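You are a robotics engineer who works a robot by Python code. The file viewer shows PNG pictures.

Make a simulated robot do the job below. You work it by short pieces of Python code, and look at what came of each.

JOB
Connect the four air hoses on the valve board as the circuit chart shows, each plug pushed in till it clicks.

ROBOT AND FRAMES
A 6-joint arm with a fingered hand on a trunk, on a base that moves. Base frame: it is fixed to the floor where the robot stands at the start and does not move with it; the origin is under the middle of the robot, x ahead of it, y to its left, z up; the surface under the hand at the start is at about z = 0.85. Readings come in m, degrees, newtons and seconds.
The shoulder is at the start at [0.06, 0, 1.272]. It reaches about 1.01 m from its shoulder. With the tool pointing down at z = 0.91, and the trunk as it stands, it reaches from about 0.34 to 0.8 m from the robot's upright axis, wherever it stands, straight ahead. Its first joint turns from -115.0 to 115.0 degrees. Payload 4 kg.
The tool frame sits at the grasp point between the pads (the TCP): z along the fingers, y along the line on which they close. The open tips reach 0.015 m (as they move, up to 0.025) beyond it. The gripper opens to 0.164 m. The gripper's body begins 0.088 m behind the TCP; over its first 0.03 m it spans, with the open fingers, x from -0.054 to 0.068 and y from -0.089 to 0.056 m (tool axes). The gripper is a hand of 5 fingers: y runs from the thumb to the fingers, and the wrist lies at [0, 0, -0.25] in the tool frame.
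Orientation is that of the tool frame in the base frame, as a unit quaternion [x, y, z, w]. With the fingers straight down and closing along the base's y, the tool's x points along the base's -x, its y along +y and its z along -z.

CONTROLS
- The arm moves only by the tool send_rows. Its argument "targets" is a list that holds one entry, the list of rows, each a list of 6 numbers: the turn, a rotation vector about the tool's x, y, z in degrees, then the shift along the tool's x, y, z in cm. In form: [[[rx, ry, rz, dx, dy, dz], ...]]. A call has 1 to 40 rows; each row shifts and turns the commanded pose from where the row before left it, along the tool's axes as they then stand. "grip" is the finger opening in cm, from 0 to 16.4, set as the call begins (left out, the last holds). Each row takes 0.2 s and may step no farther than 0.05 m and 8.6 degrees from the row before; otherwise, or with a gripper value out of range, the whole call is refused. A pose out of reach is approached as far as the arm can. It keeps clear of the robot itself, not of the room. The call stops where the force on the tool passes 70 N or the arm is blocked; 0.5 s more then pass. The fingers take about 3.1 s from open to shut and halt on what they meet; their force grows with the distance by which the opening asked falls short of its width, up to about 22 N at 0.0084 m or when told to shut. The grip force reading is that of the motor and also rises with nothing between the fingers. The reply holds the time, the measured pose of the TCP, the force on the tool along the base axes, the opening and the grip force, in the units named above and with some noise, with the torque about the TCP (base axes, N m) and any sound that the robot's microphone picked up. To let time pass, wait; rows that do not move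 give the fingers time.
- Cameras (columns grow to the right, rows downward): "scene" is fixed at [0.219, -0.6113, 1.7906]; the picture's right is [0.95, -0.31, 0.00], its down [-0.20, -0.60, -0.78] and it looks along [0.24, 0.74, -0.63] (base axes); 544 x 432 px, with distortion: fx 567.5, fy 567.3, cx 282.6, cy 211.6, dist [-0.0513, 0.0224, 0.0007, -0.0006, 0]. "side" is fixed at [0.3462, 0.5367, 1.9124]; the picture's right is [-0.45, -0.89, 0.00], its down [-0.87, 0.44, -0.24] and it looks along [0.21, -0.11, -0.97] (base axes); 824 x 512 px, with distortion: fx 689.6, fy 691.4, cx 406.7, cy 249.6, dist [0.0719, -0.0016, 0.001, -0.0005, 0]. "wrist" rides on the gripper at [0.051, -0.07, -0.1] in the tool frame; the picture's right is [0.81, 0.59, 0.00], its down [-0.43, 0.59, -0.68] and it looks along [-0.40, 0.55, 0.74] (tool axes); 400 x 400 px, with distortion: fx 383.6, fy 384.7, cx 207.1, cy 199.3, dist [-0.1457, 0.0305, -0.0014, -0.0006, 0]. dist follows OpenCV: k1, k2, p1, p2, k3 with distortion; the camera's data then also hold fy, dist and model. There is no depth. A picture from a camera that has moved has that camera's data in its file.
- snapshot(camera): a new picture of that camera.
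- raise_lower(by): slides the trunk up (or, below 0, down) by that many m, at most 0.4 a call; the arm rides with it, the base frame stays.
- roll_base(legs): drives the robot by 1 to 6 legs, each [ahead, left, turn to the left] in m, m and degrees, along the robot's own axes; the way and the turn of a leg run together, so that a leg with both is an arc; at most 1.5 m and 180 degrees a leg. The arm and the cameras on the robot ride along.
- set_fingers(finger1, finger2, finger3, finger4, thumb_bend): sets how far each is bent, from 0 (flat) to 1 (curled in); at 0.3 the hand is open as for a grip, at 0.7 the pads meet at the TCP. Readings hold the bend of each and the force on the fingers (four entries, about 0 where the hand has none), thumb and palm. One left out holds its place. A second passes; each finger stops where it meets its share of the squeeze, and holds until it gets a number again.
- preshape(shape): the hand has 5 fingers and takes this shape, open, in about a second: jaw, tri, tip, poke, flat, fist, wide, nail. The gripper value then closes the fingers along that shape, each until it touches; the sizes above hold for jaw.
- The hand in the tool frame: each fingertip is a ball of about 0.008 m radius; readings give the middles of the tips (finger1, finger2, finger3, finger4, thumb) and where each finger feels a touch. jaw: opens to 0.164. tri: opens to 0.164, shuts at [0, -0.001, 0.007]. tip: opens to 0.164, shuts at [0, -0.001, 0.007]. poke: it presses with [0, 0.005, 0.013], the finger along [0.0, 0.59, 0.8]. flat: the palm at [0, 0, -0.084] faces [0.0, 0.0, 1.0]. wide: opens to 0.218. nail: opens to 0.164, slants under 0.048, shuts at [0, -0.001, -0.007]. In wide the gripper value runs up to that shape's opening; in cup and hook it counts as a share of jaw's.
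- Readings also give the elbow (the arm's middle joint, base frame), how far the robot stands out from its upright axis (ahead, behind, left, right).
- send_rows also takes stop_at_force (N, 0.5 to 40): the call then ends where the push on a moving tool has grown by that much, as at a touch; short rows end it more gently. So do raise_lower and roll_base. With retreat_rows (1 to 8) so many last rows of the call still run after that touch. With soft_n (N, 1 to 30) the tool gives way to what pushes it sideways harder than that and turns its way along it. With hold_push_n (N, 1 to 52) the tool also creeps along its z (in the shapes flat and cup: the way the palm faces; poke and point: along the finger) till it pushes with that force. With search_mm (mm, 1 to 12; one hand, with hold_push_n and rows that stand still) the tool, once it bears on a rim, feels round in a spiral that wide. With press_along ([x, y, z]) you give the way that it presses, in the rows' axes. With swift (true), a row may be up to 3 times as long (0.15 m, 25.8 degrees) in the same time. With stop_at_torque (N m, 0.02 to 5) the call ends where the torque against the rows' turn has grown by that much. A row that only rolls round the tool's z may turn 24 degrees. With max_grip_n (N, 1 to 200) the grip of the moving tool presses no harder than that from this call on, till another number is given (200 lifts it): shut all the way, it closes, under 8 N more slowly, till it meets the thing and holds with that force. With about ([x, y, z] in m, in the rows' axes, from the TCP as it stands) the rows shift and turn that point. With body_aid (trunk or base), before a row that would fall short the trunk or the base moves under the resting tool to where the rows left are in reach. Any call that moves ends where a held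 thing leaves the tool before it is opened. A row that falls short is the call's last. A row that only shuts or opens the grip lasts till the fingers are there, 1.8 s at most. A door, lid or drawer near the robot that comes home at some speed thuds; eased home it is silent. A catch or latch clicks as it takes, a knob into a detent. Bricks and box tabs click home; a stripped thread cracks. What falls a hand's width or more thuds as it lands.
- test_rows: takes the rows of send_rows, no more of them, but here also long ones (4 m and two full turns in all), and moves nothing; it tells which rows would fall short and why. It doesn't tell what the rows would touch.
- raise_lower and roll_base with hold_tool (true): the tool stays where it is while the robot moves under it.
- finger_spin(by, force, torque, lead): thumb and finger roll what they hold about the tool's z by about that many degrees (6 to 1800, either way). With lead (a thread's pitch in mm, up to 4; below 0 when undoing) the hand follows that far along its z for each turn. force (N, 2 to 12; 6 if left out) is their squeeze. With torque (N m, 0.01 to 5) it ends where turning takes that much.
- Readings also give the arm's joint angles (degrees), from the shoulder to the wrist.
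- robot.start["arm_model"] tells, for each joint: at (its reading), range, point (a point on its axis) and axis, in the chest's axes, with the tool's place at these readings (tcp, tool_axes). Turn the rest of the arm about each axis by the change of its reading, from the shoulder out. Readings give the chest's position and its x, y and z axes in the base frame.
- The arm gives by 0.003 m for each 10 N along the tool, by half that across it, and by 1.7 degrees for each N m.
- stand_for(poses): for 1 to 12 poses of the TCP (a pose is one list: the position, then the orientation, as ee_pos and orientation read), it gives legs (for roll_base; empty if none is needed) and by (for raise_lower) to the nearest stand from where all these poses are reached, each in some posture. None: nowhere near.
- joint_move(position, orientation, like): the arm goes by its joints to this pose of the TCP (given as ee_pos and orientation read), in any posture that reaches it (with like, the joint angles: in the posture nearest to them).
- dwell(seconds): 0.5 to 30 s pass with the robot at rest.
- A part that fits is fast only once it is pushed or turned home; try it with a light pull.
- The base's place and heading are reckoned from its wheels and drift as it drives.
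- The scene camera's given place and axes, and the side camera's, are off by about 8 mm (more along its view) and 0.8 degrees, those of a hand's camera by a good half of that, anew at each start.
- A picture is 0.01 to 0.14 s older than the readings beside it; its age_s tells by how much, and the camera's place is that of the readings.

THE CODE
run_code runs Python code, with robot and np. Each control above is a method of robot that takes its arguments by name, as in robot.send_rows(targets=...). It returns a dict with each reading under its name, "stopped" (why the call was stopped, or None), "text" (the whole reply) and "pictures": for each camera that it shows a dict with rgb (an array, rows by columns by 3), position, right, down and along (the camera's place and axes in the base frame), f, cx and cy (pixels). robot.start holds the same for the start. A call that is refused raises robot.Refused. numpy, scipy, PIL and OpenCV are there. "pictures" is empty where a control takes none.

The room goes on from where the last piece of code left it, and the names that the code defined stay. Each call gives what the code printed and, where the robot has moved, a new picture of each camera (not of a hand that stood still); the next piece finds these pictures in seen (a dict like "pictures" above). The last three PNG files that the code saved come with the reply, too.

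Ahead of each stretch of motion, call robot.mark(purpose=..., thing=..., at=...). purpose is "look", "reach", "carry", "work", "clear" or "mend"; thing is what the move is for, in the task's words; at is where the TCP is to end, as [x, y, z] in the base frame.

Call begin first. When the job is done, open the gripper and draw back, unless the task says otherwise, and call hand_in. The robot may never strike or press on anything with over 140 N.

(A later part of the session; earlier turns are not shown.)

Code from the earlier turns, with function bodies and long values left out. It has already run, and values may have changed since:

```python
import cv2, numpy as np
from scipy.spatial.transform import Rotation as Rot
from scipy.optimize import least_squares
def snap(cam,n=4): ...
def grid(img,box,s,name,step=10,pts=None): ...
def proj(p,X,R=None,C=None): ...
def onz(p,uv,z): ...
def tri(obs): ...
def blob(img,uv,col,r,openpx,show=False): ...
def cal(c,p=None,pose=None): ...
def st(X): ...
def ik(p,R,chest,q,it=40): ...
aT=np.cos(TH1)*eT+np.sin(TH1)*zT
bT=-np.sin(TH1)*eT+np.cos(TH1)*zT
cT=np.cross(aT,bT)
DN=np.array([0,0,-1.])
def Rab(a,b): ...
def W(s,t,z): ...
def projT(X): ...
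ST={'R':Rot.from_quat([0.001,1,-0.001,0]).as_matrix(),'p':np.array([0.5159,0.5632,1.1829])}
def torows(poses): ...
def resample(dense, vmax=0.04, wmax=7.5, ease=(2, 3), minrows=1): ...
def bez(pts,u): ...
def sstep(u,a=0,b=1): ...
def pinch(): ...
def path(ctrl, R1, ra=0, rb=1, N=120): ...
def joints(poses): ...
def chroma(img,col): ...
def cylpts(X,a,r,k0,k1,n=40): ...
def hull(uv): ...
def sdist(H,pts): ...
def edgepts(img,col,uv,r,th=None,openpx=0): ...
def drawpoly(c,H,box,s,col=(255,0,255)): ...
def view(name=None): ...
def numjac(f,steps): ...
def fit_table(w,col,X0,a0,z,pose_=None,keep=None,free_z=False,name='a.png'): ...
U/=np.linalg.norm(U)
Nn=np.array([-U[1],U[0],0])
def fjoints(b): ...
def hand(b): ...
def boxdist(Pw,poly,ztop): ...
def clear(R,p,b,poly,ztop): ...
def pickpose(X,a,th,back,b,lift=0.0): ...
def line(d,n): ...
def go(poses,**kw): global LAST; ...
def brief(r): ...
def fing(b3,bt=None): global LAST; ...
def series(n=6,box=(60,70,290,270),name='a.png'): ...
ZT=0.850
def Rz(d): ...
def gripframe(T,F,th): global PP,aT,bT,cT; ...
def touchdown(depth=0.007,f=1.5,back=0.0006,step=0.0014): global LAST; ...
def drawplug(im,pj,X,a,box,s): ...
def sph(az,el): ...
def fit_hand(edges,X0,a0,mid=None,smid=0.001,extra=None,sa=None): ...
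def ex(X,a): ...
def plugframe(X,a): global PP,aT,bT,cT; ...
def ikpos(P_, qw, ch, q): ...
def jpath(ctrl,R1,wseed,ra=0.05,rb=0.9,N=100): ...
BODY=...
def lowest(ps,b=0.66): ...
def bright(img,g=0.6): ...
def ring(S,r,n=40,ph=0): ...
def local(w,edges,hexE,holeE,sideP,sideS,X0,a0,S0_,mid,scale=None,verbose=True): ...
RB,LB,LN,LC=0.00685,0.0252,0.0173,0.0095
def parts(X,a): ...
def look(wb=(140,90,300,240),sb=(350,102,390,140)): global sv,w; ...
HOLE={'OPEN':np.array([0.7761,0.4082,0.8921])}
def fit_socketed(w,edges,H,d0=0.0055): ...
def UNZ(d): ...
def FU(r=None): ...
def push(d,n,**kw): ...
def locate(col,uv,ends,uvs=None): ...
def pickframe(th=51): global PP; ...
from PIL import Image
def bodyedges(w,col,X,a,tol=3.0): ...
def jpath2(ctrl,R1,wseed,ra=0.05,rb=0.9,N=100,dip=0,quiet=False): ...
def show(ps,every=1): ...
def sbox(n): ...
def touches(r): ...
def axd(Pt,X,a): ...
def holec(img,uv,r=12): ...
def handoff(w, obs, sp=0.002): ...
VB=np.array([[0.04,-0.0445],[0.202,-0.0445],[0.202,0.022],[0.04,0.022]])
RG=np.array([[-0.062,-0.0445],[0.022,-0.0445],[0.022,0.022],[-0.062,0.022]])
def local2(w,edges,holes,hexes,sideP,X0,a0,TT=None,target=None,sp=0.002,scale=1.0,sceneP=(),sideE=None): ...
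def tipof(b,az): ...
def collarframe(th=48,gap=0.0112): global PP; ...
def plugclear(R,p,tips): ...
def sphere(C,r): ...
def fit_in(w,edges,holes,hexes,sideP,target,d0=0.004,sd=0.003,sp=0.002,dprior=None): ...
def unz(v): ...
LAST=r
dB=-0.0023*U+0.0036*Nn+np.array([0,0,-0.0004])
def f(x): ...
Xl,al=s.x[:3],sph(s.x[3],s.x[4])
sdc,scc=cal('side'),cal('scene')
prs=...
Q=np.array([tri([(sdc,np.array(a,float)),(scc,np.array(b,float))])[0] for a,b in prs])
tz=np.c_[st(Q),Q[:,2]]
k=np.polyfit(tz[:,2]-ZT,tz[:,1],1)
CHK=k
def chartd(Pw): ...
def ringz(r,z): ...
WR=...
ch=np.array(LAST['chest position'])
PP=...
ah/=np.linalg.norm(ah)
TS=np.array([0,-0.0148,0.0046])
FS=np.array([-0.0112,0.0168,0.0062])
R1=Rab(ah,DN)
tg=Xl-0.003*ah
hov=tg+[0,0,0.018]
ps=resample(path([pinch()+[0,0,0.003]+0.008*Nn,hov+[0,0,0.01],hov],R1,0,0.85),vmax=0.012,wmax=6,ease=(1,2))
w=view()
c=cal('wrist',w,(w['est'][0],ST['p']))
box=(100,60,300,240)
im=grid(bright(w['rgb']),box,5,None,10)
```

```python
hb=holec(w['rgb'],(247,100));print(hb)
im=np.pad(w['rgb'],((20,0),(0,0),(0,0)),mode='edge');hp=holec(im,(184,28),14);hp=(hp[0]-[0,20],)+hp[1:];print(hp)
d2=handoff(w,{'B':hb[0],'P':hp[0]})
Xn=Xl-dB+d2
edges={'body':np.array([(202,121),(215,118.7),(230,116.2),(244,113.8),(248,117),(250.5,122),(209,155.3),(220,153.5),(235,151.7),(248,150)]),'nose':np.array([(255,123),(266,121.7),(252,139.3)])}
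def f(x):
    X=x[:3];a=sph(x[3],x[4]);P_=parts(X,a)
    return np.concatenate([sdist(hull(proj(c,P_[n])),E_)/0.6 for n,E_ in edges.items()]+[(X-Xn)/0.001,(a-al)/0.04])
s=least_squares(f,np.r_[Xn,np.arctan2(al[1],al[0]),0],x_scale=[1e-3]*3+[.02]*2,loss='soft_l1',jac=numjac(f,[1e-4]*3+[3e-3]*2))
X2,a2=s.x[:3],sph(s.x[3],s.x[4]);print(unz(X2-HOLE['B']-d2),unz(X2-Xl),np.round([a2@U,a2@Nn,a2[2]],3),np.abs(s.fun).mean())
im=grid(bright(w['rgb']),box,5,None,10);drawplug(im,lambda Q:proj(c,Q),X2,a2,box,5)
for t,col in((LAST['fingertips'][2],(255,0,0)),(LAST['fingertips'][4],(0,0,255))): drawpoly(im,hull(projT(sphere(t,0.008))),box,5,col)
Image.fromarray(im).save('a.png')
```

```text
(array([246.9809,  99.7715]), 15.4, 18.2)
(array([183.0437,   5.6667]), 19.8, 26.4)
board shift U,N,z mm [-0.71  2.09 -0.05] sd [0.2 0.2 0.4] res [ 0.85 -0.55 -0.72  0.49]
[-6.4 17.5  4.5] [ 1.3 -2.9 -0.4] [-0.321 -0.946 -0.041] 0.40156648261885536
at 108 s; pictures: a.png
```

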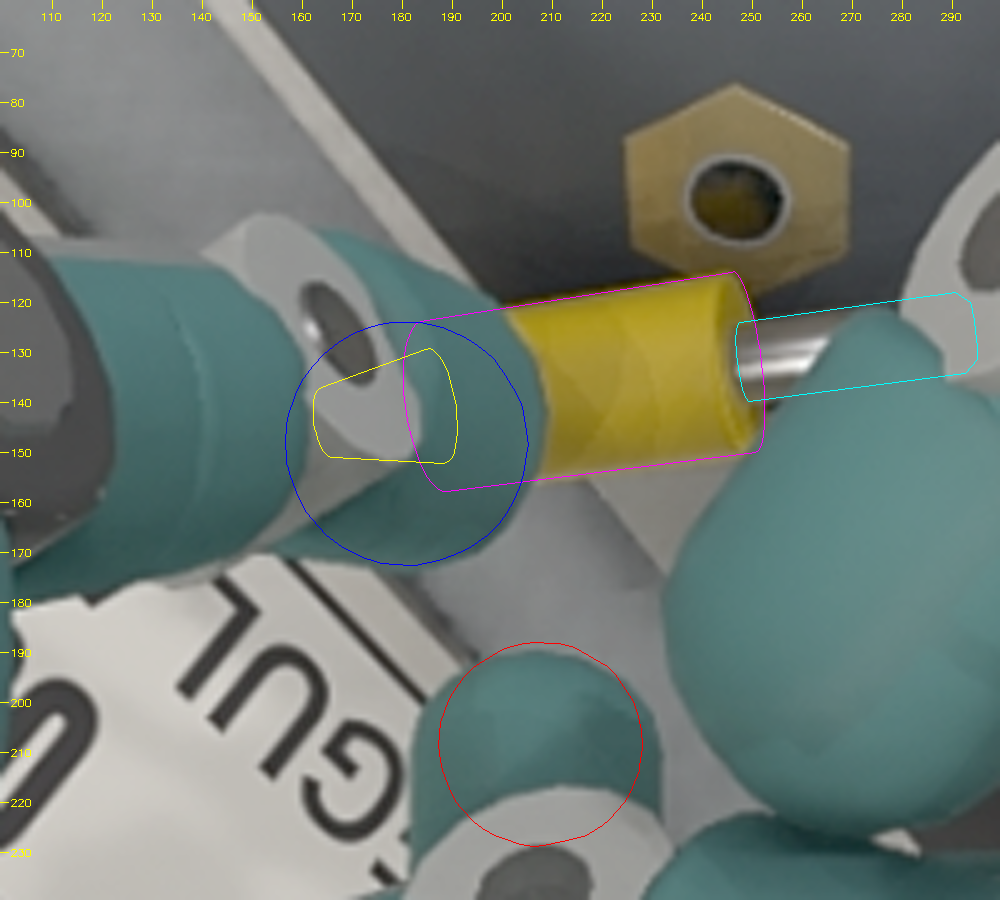

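```python
tg=X2-0.004*ah;tg[2]=0.8992
ps=resample(path([np.r_[tg[:2],tg[2]+0.012],tg],ST['R']),vmax=0.006,ease=(1,2))
robot.mark(purpose='mend',thing='pick up the second yellow plug from the valve block',at=ps[-1][1].tolist())
r=go(ps+[ps[-1]],max_grip_n=7)
HX,HA=ST['R'].T@(X2-ST['p']),ST['R'].T@a2
w=view();box=(130,100,290,240);im=grid(bright(w['rgb']),box,6,None,10);drawplug(im,projT,HX,HA,box,6);Image.fromarray(im).save('a.png')
```

```text
{'t': 110.1, 'ee_pos': [0.7155, 0.6736, 0.9028], 'ft_force': [-0.6, 0.2, 0.0], 'ft_torque': [-0.01, -0.01, 0.0], 'grasp_force': 0.1, 'finger forces': [0.0, 0.0, 0.3, 0.1, 0.1, 0.0], 'joint angles': [-38.5, 71.8, 0.0, 52.4, -8.5, 45.3, -63.1]}
  bend [0.75, 0.75, 0.64, 1.0, 0.66] tips [-0.0128, 0.0155, 0.0067] [0.0, -0.0133, 0.0014] [('touch', [None, None, [-0.0065, 0.0165, 0.012], None, None])]
read-cmd mm [ 0.7 -1.3 -0.5] deg [-0.35  0.08  0.02]
at 110 s; pictures: scene, wrist, side, a.png
```

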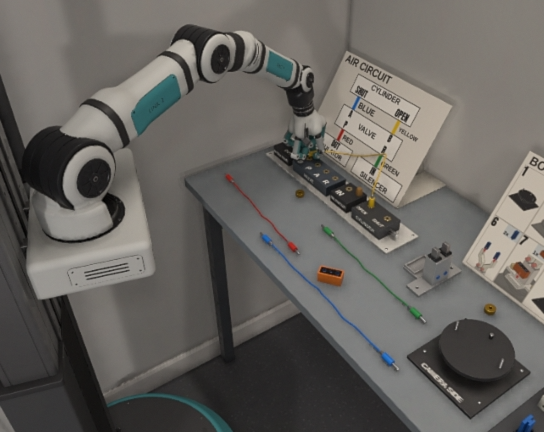

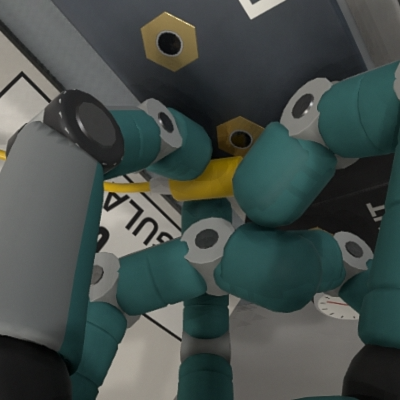

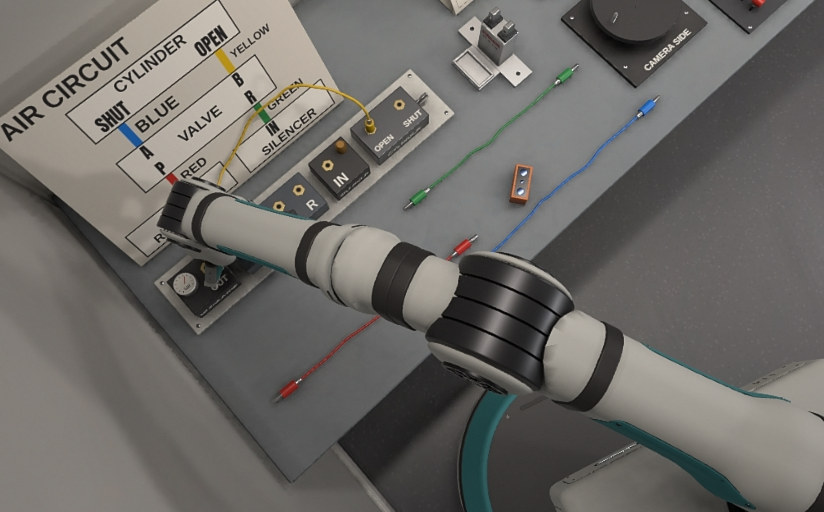

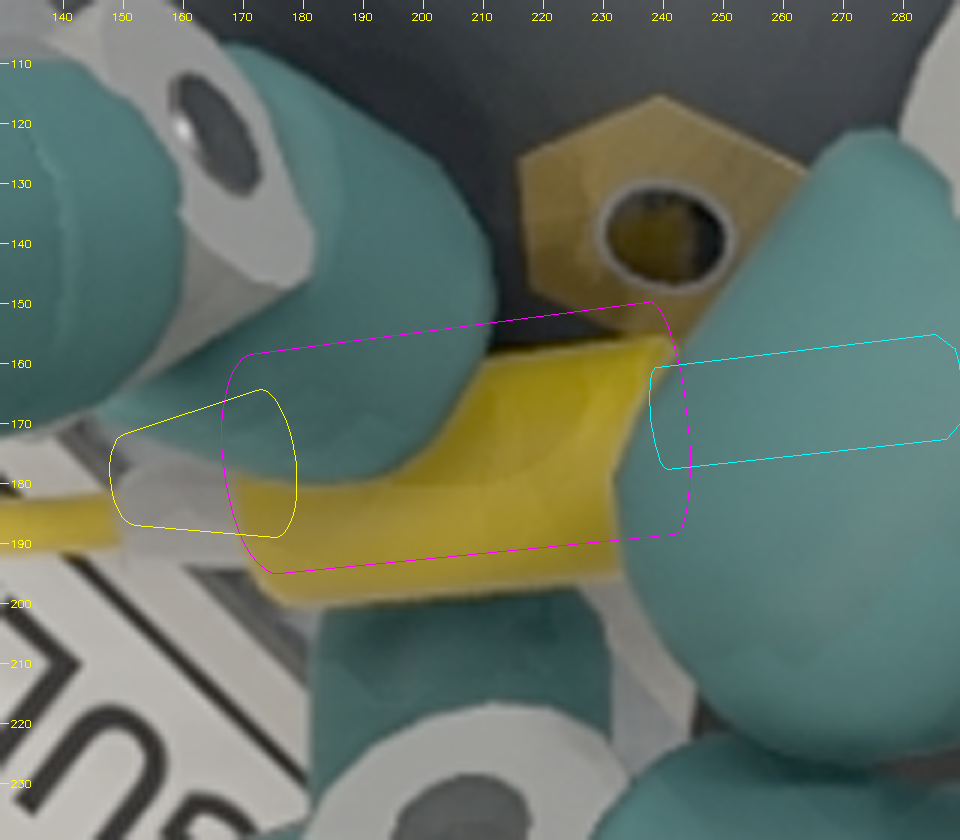

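```python
for t in (LAST['touch'][2],LAST['fingertips'][2],LAST['fingertips'][4]): print(unz(ST['p']+ST['R']@np.array(t)-HOLE['B']-d2))
r=go(line([0,0,0.0012],1))
r=robot.set_fingers(finger3=0.72,thumb_bend=0.72);LAST=r;brief(r);print(FU(r))
w=view();box=(130,100,290,240);im=grid(bright(w['rgb']),box,6,None,10);drawplug(im,projT,HX,HA,box,6);Image.fromarray(im).save('a.png')
```

```text
[-20.5  23.5   0.6]
[-19.7  28.5   7.1]
[ 9.1 15.1 10.3]
{'t': 111.1, 'ee_pos': [0.7137, 0.6741, 0.9034], 'ft_force': [-0.1, -0.2, 0.1], 'ft_torque': [-0.01, -0.01, -0.01], 'grasp_force': 0.2, 'finger forces': [0.0, 0.0, 0.0, 0.0, 0.1, 0.0], 'joint angles': [-38.6, 71.6, 0.0, 52.7, -8.5, 45.2, -63.0]}
  bend [0.75, 0.75, 0.64, 1.0, 0.66] tips [-0.0128, 0.0155, 0.0067] [0.0004, -0.0117, 0.0003] []
read-cmd mm [-1.1 -0.8 -1.1] deg [-0.35  0.08  0.02]
{'t': 112.1, 'ee_pos': [0.7141, 0.6745, 0.906], 'ft_force': [-1.2, -1.6, 3.6], 'mean force': [-0.26, -0.62, 1.2], 'ft_torque': [-0.02, -0.02, 0.01], 'grasp_force': 3.1, 'finger forces': [0.0, 0.0, 1.7, 0.0, 4.1, 0.0], 'joint angles': [-38.6, 71.5, 0.0, 52.7, -8.5, 45.2, -63.0]}
  bend [0.75, 0.75, 0.64, 1.0, 0.69] tips [-0.0106, 0.0163, 0.0073] [0.0003, -0.0084, 0.003] [('touch', [None, None, [-0.0086, 0.0102, 0.0082], None, [-0.0008, -0.0025, 0.0051]])]
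[ 0.5 -0.4  1.2]
at 112 s; pictures: scene, wrist, side, a.png
```

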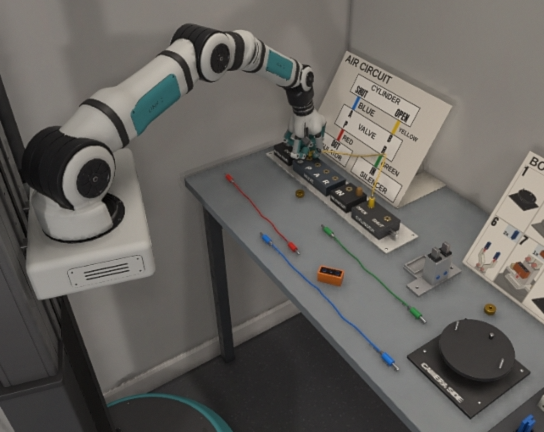

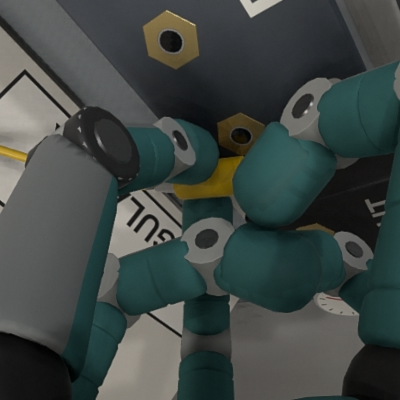

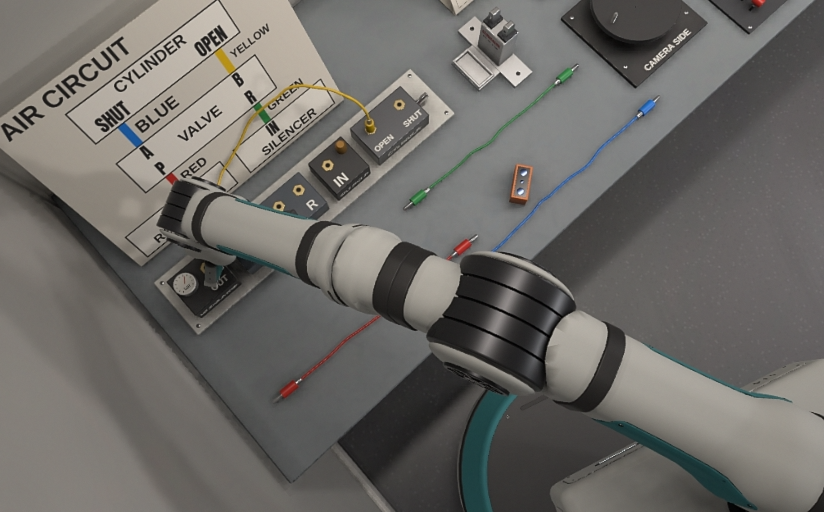

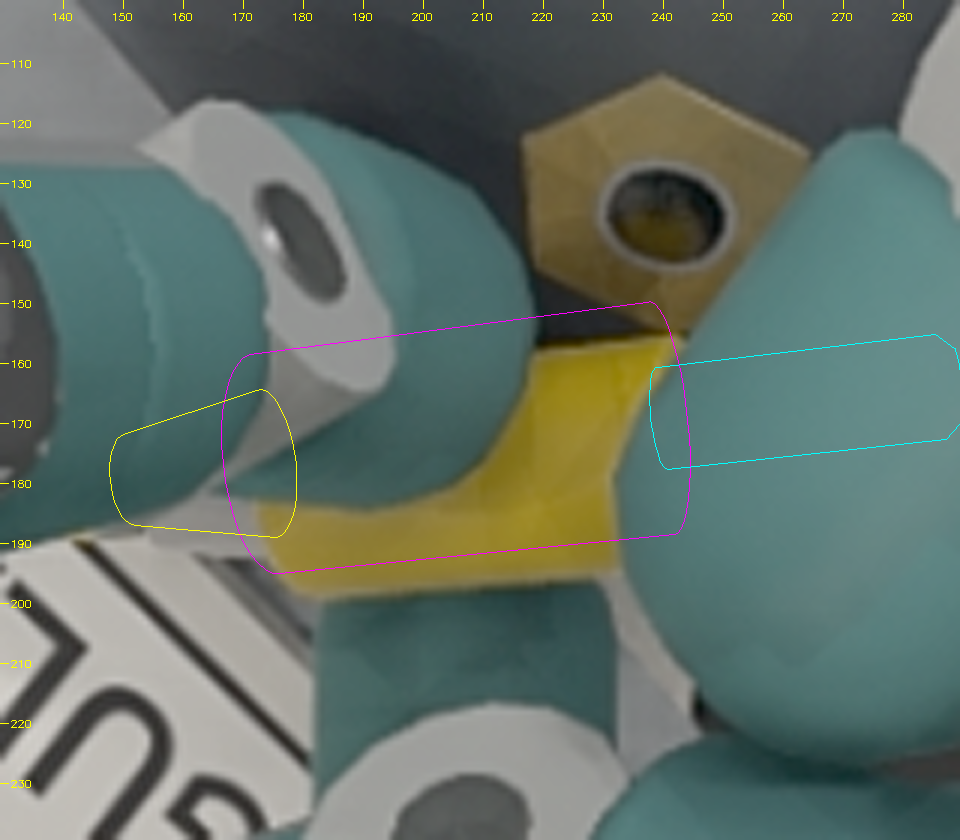

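```python
ps=line([0,0,0.012],3)
robot.mark(purpose='mend',thing='lift the second yellow plug off the valve block',at=ps[-1][1].tolist())
r=go(ps+[ps[-1]],max_grip_n=22);print(FU(r))
w=view();box=(130,100,290,240);im=grid(bright(w['rgb']),box,6,None,10);drawplug(im,projT,HX,HA,box,6);Image.fromarray(im).save('a.png')
```

```text
{'t': 113.4, 'ee_pos': [0.7154, 0.6736, 0.9165], 'ft_force': [-1.6, 0.3, -0.3], 'ft_torque': [-0.01, 0.01, -0.07], 'grasp_force': 1.5, 'finger forces': [0.0, 0.0, 1.6, 0.0, 1.5, 0.1], 'joint angles': [-38.5, 70.1, 0.0, 53.6, -8.4, 45.8, -63.2]}
  bend [0.75, 0.75, 0.62, 1.0, 0.7] tips [-0.0128, 0.0174, 0.0099] [-0.0003, -0.0054, 0.0026] [('touch', [None, None, [-0.0089, 0.0119, 0.0102], None, [-0.0015, 0.0012, 0.0063]])]
read-cmd mm [ 0.6 -1.3 -0. ] deg [-0.35  0.08  0.02]
[-0.7 -1.5 -0.3]
at 114 s; pictures: scene, wrist, side, a.png
```

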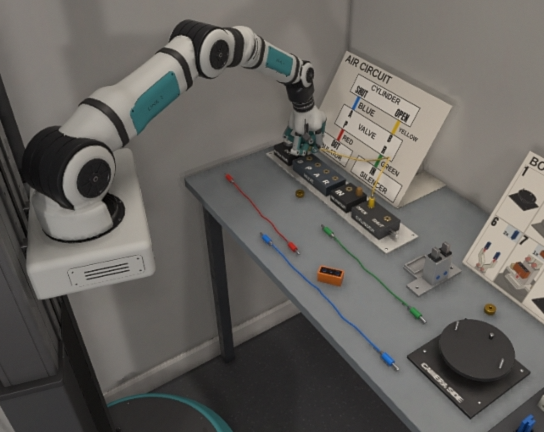

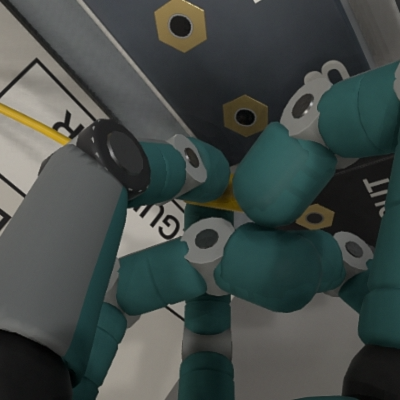

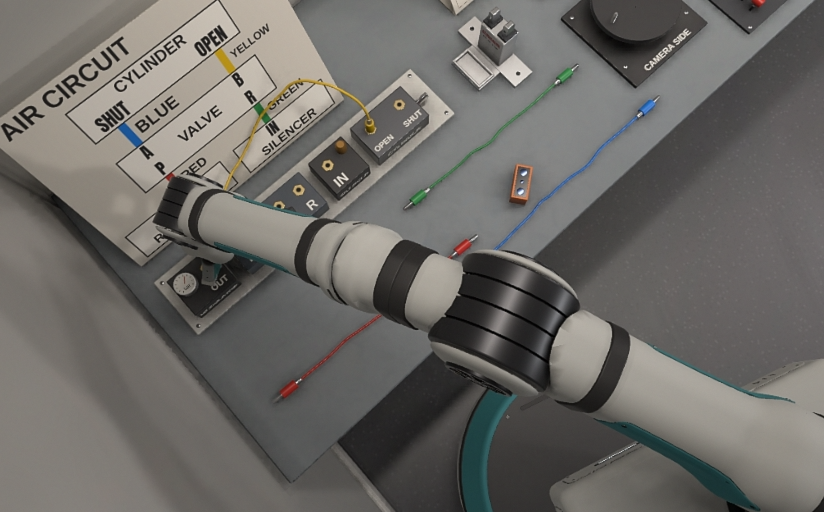

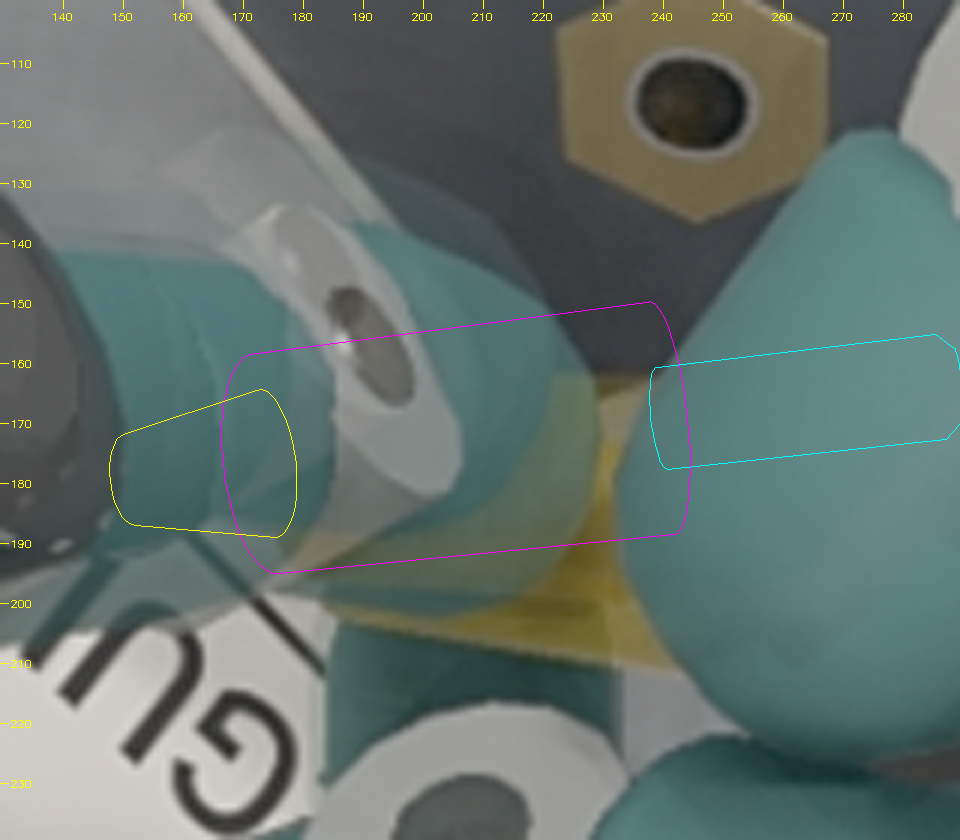

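```python
r=robot.dwell(seconds=0.5);LAST=r;brief(r);print(FU(r))
w=view();box=(130,100,290,240);im=grid(bright(w['rgb']),box,6,None,10);Image.fromarray(im).save('a.png')
```

```text
{'t': 114.4, 'ee_pos': [0.7154, 0.6736, 0.9165], 'ft_force': [-0.2, 0.5, -0.3], 'mean force': [0.11, 0.34, -0.2], 'ft_torque': [-0.02, 0.05, 0.01], 'grasp_force': 2.7, 'finger forces': [0.1, 0.0, 2.8, 0.0, 2.5, 0.0], 'joint angles': [-38.5, 70.1, 0.0, 53.6, -8.4, 45.8, -63.2]}
  bend [0.75, 0.75, 0.62, 1.0, 0.79] tips [-0.0129, 0.0187, 0.0111] [0.0002, -0.0029, 0.0053] [('touch', [None, None, [-0.0096, 0.0132, 0.01], None, [-0.0017, 0.0026, 0.008]])]
[-0.3  0.2 -0.2]
at 115 s; pictures: scene, wrist, side, a.png
```

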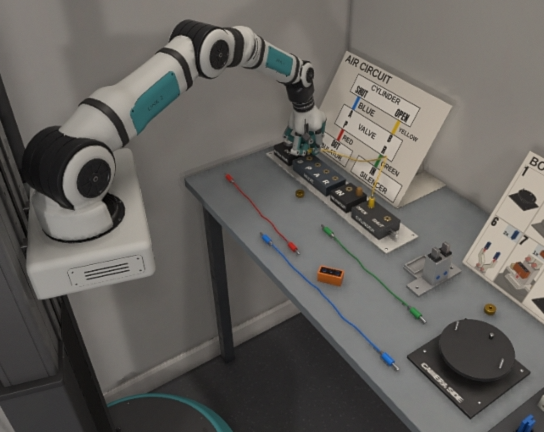

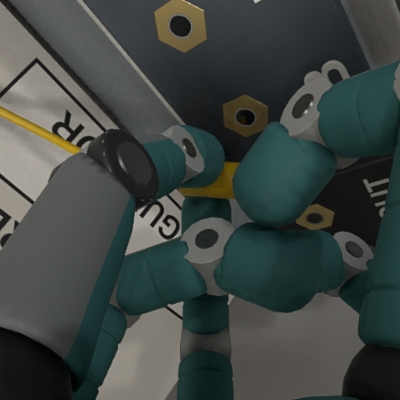

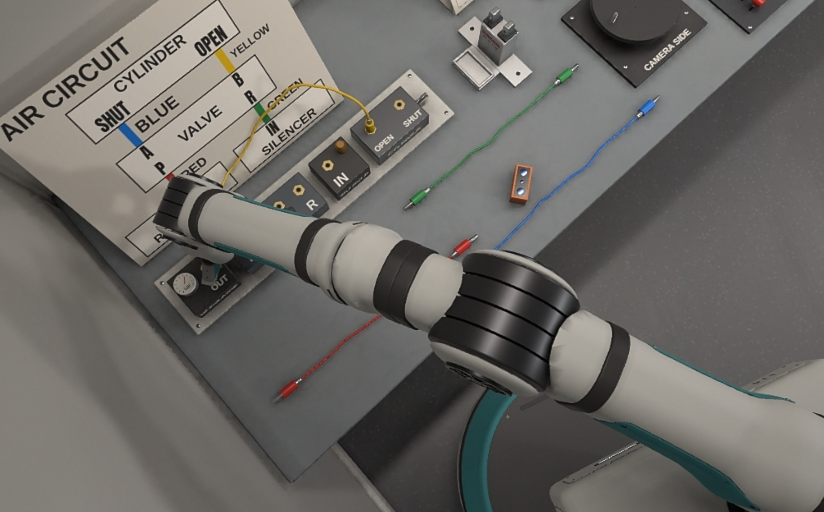

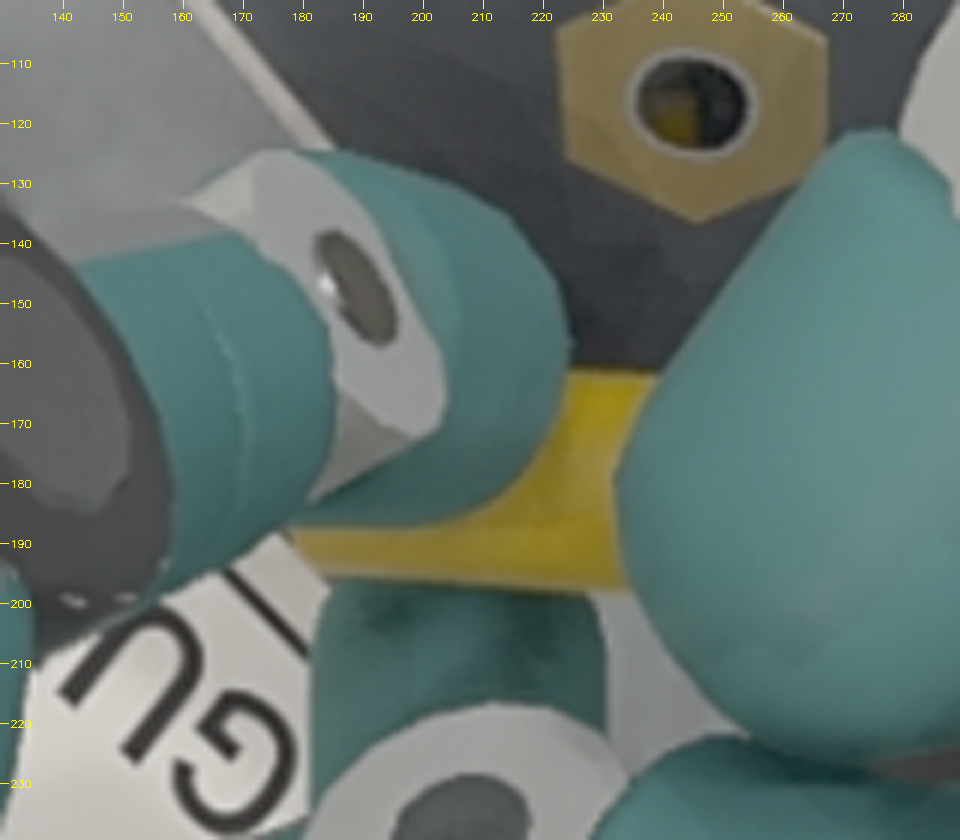

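```python
Tn,Fn=np.array(LAST['fingertips'][4]),np.array(LAST['fingertips'][2]);TT=touches(LAST)
edges={'body':np.array([(225,161),(232,161.2),(239,161.5),(182,194.3),(195,195.6),(210,196.5),(225,197.6),(233,198),(178,189.5)])}
gripframe(Tn,Fn,-15)
HX,HA=fit_hand(edges,PP+0.003*aT,aT,extra=lambda X,a:np.array([(axd(t,X,a)-0.0066)/0.0006 for t in TT]+[a@cT/0.03]))
print((PP-HX)@HA,(HX-PP)@bT)
th0=np.degrees(np.arcsin(HA@bT))-15;gripframe(Tn,Fn,th0);print('theta',th0)
R1=Rab(-U,DN);tg=W(0.05,-0.122,ZT+0.012);p0=pinch()
dense=jpath2([p0+[0,0,0.03],W(0.05,-0.10,0.97),tg+[0,0,0.04],tg],R1,[-20,55,-100],0.05,0.85)
ps=resample(dense,vmax=0.03,wmax=7);show(ps)
```

```text
hand fit [-0.0024  0.0089  0.0113] az/el [32.8 -8.4] sd [0.3 0.3 0.5] [1.4 1.8] res 0.42
-0.0033837702881351016 0.004196591358676705
theta -8.49298853429019
q0 [-38.  71.  53.  -8.  46. -63.] q1 [-48.  59.  86. -28.  31.  23.] turn 60.0 direct 58.0
0 [0.049 0.021] 0.918 a [-0.55 -0.84 -0.05] z [ 0.03  0.21 -0.98] 0.064 [-39.  69.  54.  -8.  46. -62.]
1 [0.049 0.01 ] 0.927 a [-0.61 -0.79 -0.05] z [ 0.04  0.22 -0.98] 0.073 [-39.  66.  59. -10.  45. -56.]
2 [ 0.049 -0.01 ] 0.935 a [-0.7  -0.71 -0.05] z [ 0.06  0.22 -0.97] 0.081 [-41.  63.  65. -12.  43. -46.]
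3 [ 0.05  -0.029] 0.938 a [-0.78 -0.62 -0.05] z [ 0.08  0.22 -0.97] 0.084 [-42.  60.  71. -15.  41. -35.]
4 [ 0.05  -0.048] 0.938 a [-0.85 -0.52 -0.05] z [ 0.09  0.23 -0.97] 0.084 [-43.  57.  75. -17.  39. -25.]
5 [ 0.05  -0.066] 0.935 a [-0.91 -0.41 -0.05] z [ 0.1   0.23 -0.97] 0.08 [-44.  55.  80. -19.  38. -15.]
6 [ 0.05  -0.083] 0.929 a [-0.95 -0.3  -0.04] z [ 0.11  0.24 -0.96] 0.073 [-45.  54.  83. -22.  36.  -4.]
7 [ 0.05  -0.098] 0.919 a [-0.98 -0.19 -0.02] z [ 0.12  0.24 -0.96] 0.063 [-46.  54.  86. -24.  34.   6.]
8 [ 0.05  -0.111] 0.904 a [-1.   -0.07 -0.  ] z [ 0.13  0.24 -0.96] 0.046 [-47.  55.  88. -26.  32.  16.]
9 [ 0.05  -0.119] 0.884 a [-1.    0.    0.01] z [ 0.13  0.24 -0.96] 0.027 [-48.  56.  88. -28.  31.  23.]
10 [ 0.05  -0.122] 0.87 a [-1.  0.  0.] z [ 0.14  0.23 -0.96] 0.012 [-48.  58.  87. -28.  31.  23.]
11 [ 0.05  -0.122] 0.862 a [-1. -0.  0.] z [ 0.14  0.22 -0.96] 0.005 [-48.  59.  86. -28.  31.  23.]
at 115 s; pictures: none, as the robot has not moved
```

```python
robot.mark(purpose='mend',thing='take the second yellow plug to the table to change its angle in the pinch',at=ps[-1][1].tolist())
r=robot.set_fingers(finger1=1.0,finger2=1.0);LAST=r;brief(r)
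r=go(ps+[ps[-1]]);print(r['fingertips'])
w=view();box=(130,100,290,240);im=grid(bright(w['rgb']),box,6,None,10);drawplug(im,projT,HX,HA,box,6);Image.fromarray(im).save('a.png')
```

```text
{'t': 116.0, 'ee_pos': [0.7154, 0.6736, 0.9166], 'ft_force': [0.3, 0.5, 0.5], 'mean force': [-0.04, 0.17, -0.09], 'ft_torque': [-0.01, -0.02, 0.01], 'grasp_force': 0.1, 'finger forces': [0.0, 0.0, 0.0, 0.0, 0.0, 0.0], 'joint angles': [-38.5, 70.1, 0.0, 53.6, -8.4, 45.8, -63.2]}
  bend [0.79, 0.79, 0.65, 1.0, 0.73] tips [-0.0104, 0.0139, 0.0075] [-0.0002, -0.0004, 0.0011] []
{'t': 118.8, 'ee_pos': [0.5682, 0.6402, 0.8673], 'ft_force': [-0.1, 0.6, 0.2], 'ft_torque': [-0.04, -0.02, -0.02], 'grasp_force': 0.0, 'finger forces': [0.0, 0.1, 0.0, 0.0, 0.0, 0.0], 'joint angles': [-47.7, 58.8, 0.0, 86.6, -28.2, 30.7, 23.0]}
  bend [0.81, 0.81, 0.65, 1.0, 0.73] tips [-0.0104, 0.0139, 0.0075] [-0.0008, -0.0026, 0.0031] []
read-cmd mm [-0.3 -1.2 -0.2] deg [-0.39  0.01  0.03]
[[0.0016, -0.0059, -0.0207], [-0.0027, 0.0062, -0.0209], [-0.0104, 0.0139, 0.0075], [0.0206, 0.0054, -0.0475], [-0.0008, -0.0026, 0.0031]]
at 119 s; pictures: scene, wrist, side, a.png
```

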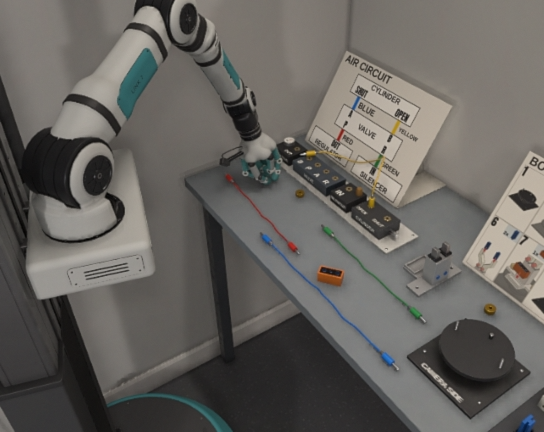

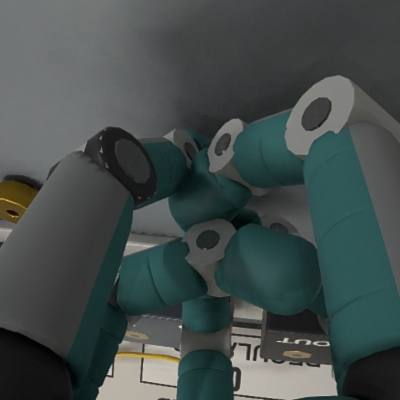

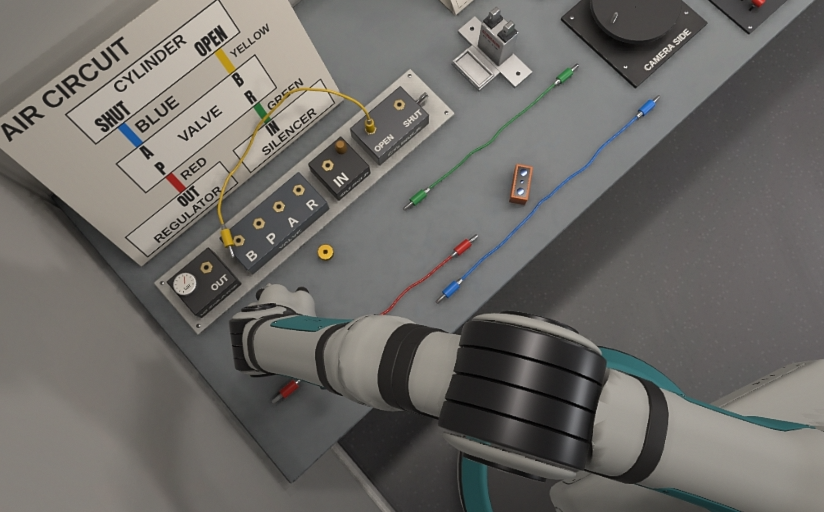

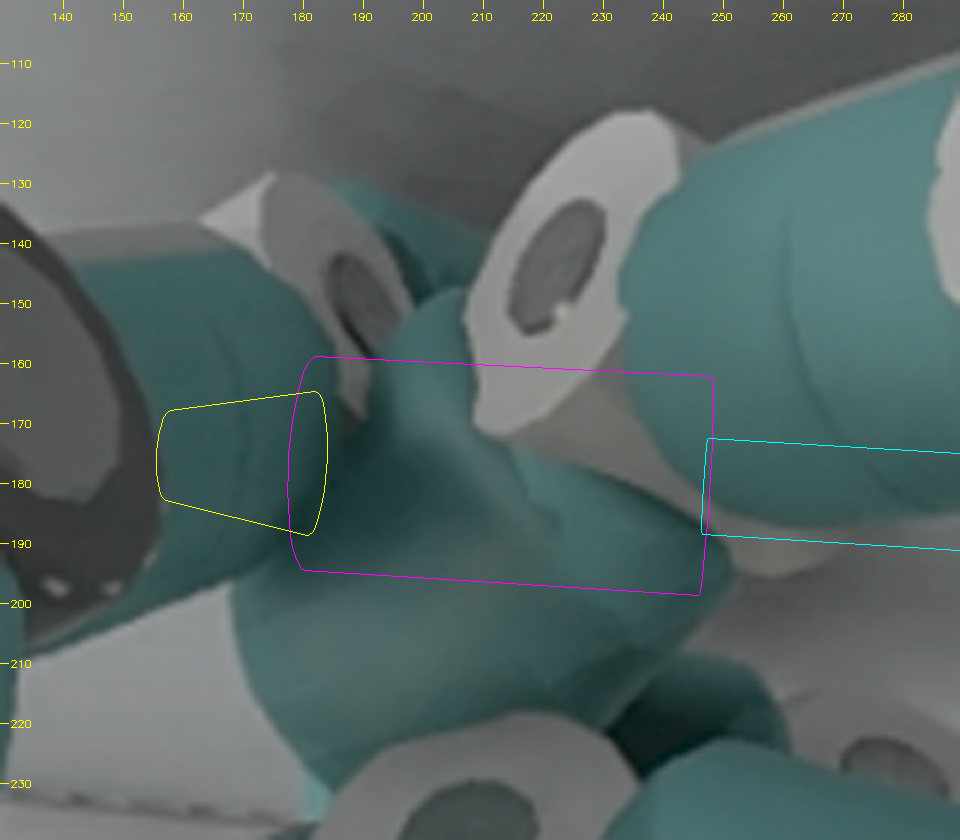

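```python
sv=snap('side',8);av=snap('scene',8)
grid(bright(sv['rgb'],0.7),(205,210,265,270),16,'a.png',5);grid(bright(av['rgb'],0.7),(285,135,335,175),18,'b.png',5)
```

```text
at 119 s; pictures: a.png, b.png
```

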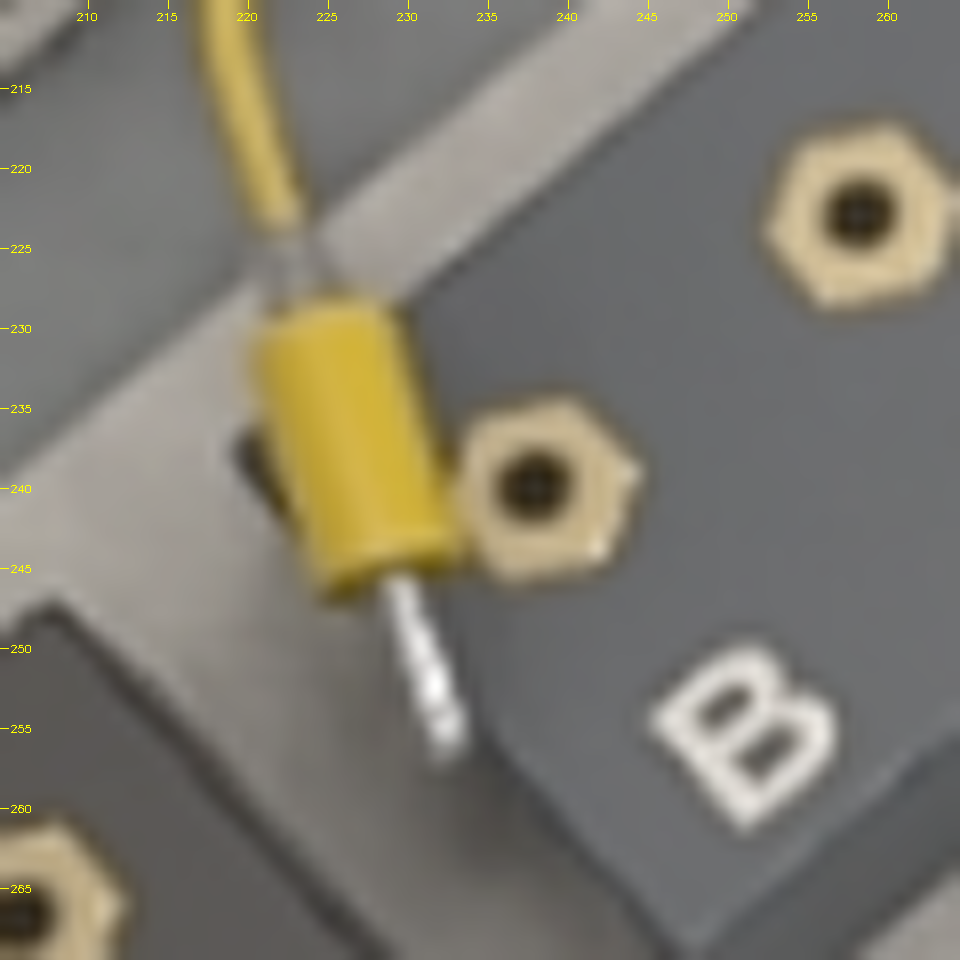

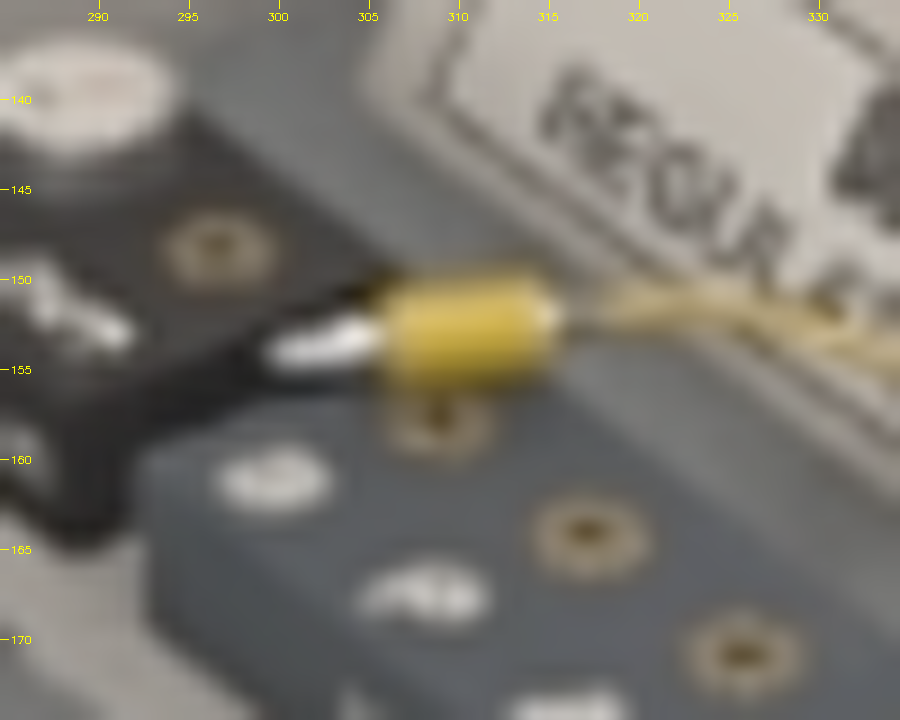

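```python
sdc,scc=cal('side'),cal('scene');off=np.array([237.9,239.9])-proj(sdc,HOLE['B'])[0];offc=np.array([308.9,157.6])-proj(scc,HOLE['B'])[0]
b_=blob(sv['rgb'],(227,237),'yellow',12,4);print(b_)
Xs=onz(sdc,np.array([227.1,237.4])-off,0.8966)[0];A_,B_=onz(sdc,np.array([[224.8,229.3],[232.4,256.3]])-off,0.8966);al=(B_-A_)/np.linalg.norm(B_-A_)
print(unz(Xs-HOLE['B']),np.round([al@U,al@Nn],3),proj(scc,Xs)+offc)
robot.mark(purpose='mend',thing='pick up the second yellow plug from the valve block',at=(Xs+[0,0,0.005]).tolist())
r=robot.set_fingers(finger1=1.0,finger2=1.0,finger3=0.635,thumb_bend=0.65);LAST=r;brief(r);print(r['fingertips'])
```

```text
(array([226.7977, 237.1662]), np.float64(68.1841635302117), array([10.0288, 17.7189]))
[-9.4 12.3  4.6] [-0.405 -0.914] [[310.4612 153.4495]]
{'t': 119.7, 'ee_pos': [0.5683, 0.6401, 0.8675], 'ft_force': [0.6, -0.5, -0.3], 'mean force': [-0.24, -0.07, -0.26], 'ft_torque': [0.01, -0.04, -0.04], 'grasp_force': 0.1, 'finger forces': [0.0, 0.1, 0.0, 0.0, 0.0, 0.0], 'joint angles': [-47.7, 58.8, 0.0, 86.6, -28.2, 30.7, 22.9]}
  bend [0.82, 0.82, 0.63, 1.0, 0.66] tips [-0.0134, 0.018, 0.0065] [-0.0004, -0.0149, 0.0037] []
[[0.0005, -0.0066, -0.0218], [-0.005, 0.0051, -0.0206], [-0.0134, 0.018, 0.0065], [0.0206, 0.0054, -0.0475], [-0.0004, -0.0149, 0.0037]]
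at 120 s; pictures: scene, wrist, side
```

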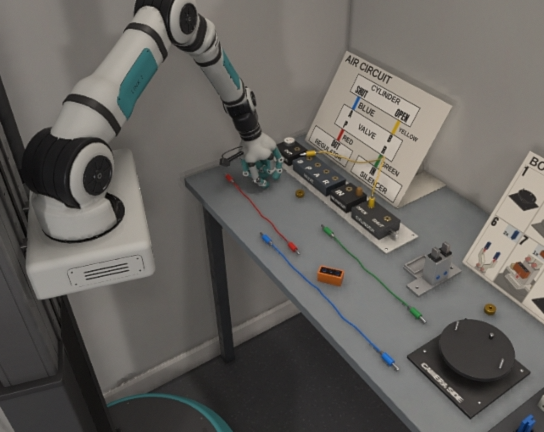

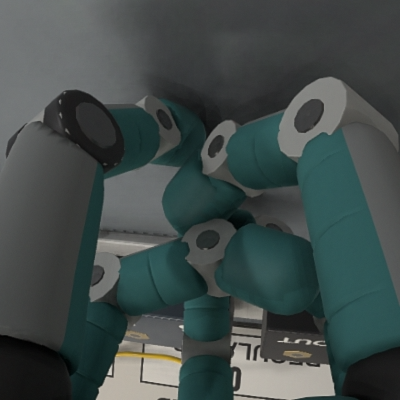

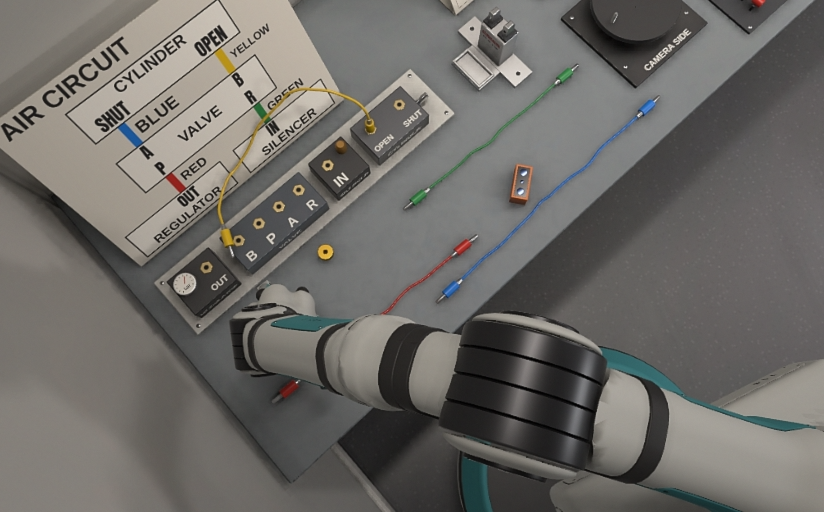

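```python
ah=al.copy();gripframe(TS,FS,-12);R1=Rab(ah,DN);Xl=Xs+d2;tg=Xl-0.004*ah;tg[2]=0.8995
hov=tg+[0,0,0.045];p0=pinch()
dense=jpath2([p0+[0,0,0.06],hov-0.05*Nn+[0,0,0.01],hov],R1,[-8,47,-60],0.05,0.9)
ps=resample(dense,vmax=0.035,wmax=7.5);show(ps,2)
robot.mark(purpose='mend',thing='pick up the second yellow plug from the valve block',at=(tg-R1@PP).tolist())
r=go(ps)
r=robot.preshape(shape='poke');LAST=r;print(r['text'])
```

```text
q0 [-48.  60.  86. -28.  31.  23.] q1 [-39.  67.  55.  -9.  48. -58.] turn 56.0 direct 53.0
0 [ 0.053 -0.128] 0.875 a [-0.97 -0.24  0.02] z [ 0.14  0.23 -0.96] 0.016 [-48.  58.  87. -28.  31.  22.]
2 [ 0.053 -0.11 ] 0.907 a [-0.91 -0.42 -0.01] z [ 0.14  0.22 -0.97] 0.049 [-46.  56.  85. -24.  35.   5.]
4 [ 0.053 -0.081] 0.927 a [-0.78 -0.63 -0.01] z [ 0.12  0.2  -0.97] 0.07 [-45.  57.  79. -19.  39. -16.]
6 [ 0.053 -0.047] 0.94 a [-0.61 -0.79  0.  ] z [ 0.1   0.18 -0.98] 0.084 [-42.  59.  71. -14.  44. -37.]
8 [ 0.053 -0.007] 0.946 a [-0.42 -0.91  0.02] z [ 0.06  0.18 -0.98] 0.09 [-40.  64.  61. -10.  48. -55.]
10 [0.053 0.018] 0.945 a [-0.41 -0.91 -0.  ] z [ 0.04  0.21 -0.98] 0.088 [-39.  67.  55.  -9.  48. -58.]
{'t': 122.4, 'ee_pos': [0.7058, 0.6752, 0.9494], 'ft_force': [0.5, 0.0, -0.7], 'ft_torque': [0.0, 0.0, 0.0], 'grasp_force': 0.1, 'finger forces': [0.1, 0.0, 0.0, 0.0, 0.0, 0.0], 'joint angles': [-39.2, 65.9, 0.0, 56.6, -9.1, 47.5, -57.8]}
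  bend [0.82, 0.82, 0.63, 1.0, 0.65] tips [-0.0134, 0.018, 0.0065] [-0.0004, -0.0149, 0.0037] []
read-cmd mm [-3.  -1.3  0.8] deg [0.01 0.13 0.23]
t: 123.3
ee_pos: [0.7061, 0.6756, 0.9491]
orientation: [-0.107, 0.988, -0.001, 0.107]
ft_force: [0.5, 0.4, -0.5]
ft_torque: [-0.05, -0.01, 0.02]
finger_gap: 0.0
grasp_force: 0.0
shape: poke
bend: [0.76, 0.76, 0.75, 0.77, 0.82]
finger forces: [0.0, 0.0, 0.0, 0.0, 0.1, 0.0]
fingertips: [[0.024, -0.008, -0.0325], [0.0147, 0.0215, -0.0321], [-0.0157, 0.0216, -0.0312], [-0.0241, -0.0086, -0.0319], [0.0003, 0.0003, 0.0076]]
joint angles: [-39.2, 66.0, 0.0, 56.5, -9.1, 47.4, -57.7]
elbow: [0.3716, 0.4385, 1.377]
trunk travel left (down, up): [-0.8, 0.19]
robot x, y, heading: [0.0472, 0.225, 0.0]
stands out: [0.733, 0.329, 0.533, 0.309]
chest position: [0.0518, 0.2294, 1.2717]
chest axes: [[1.0, -0.0018, -0.0019], [0.0018, 1.0, -0.0026], [0.0019, 0.0026, 1.0]]
at 123 s; pictures: scene, wrist, side
```

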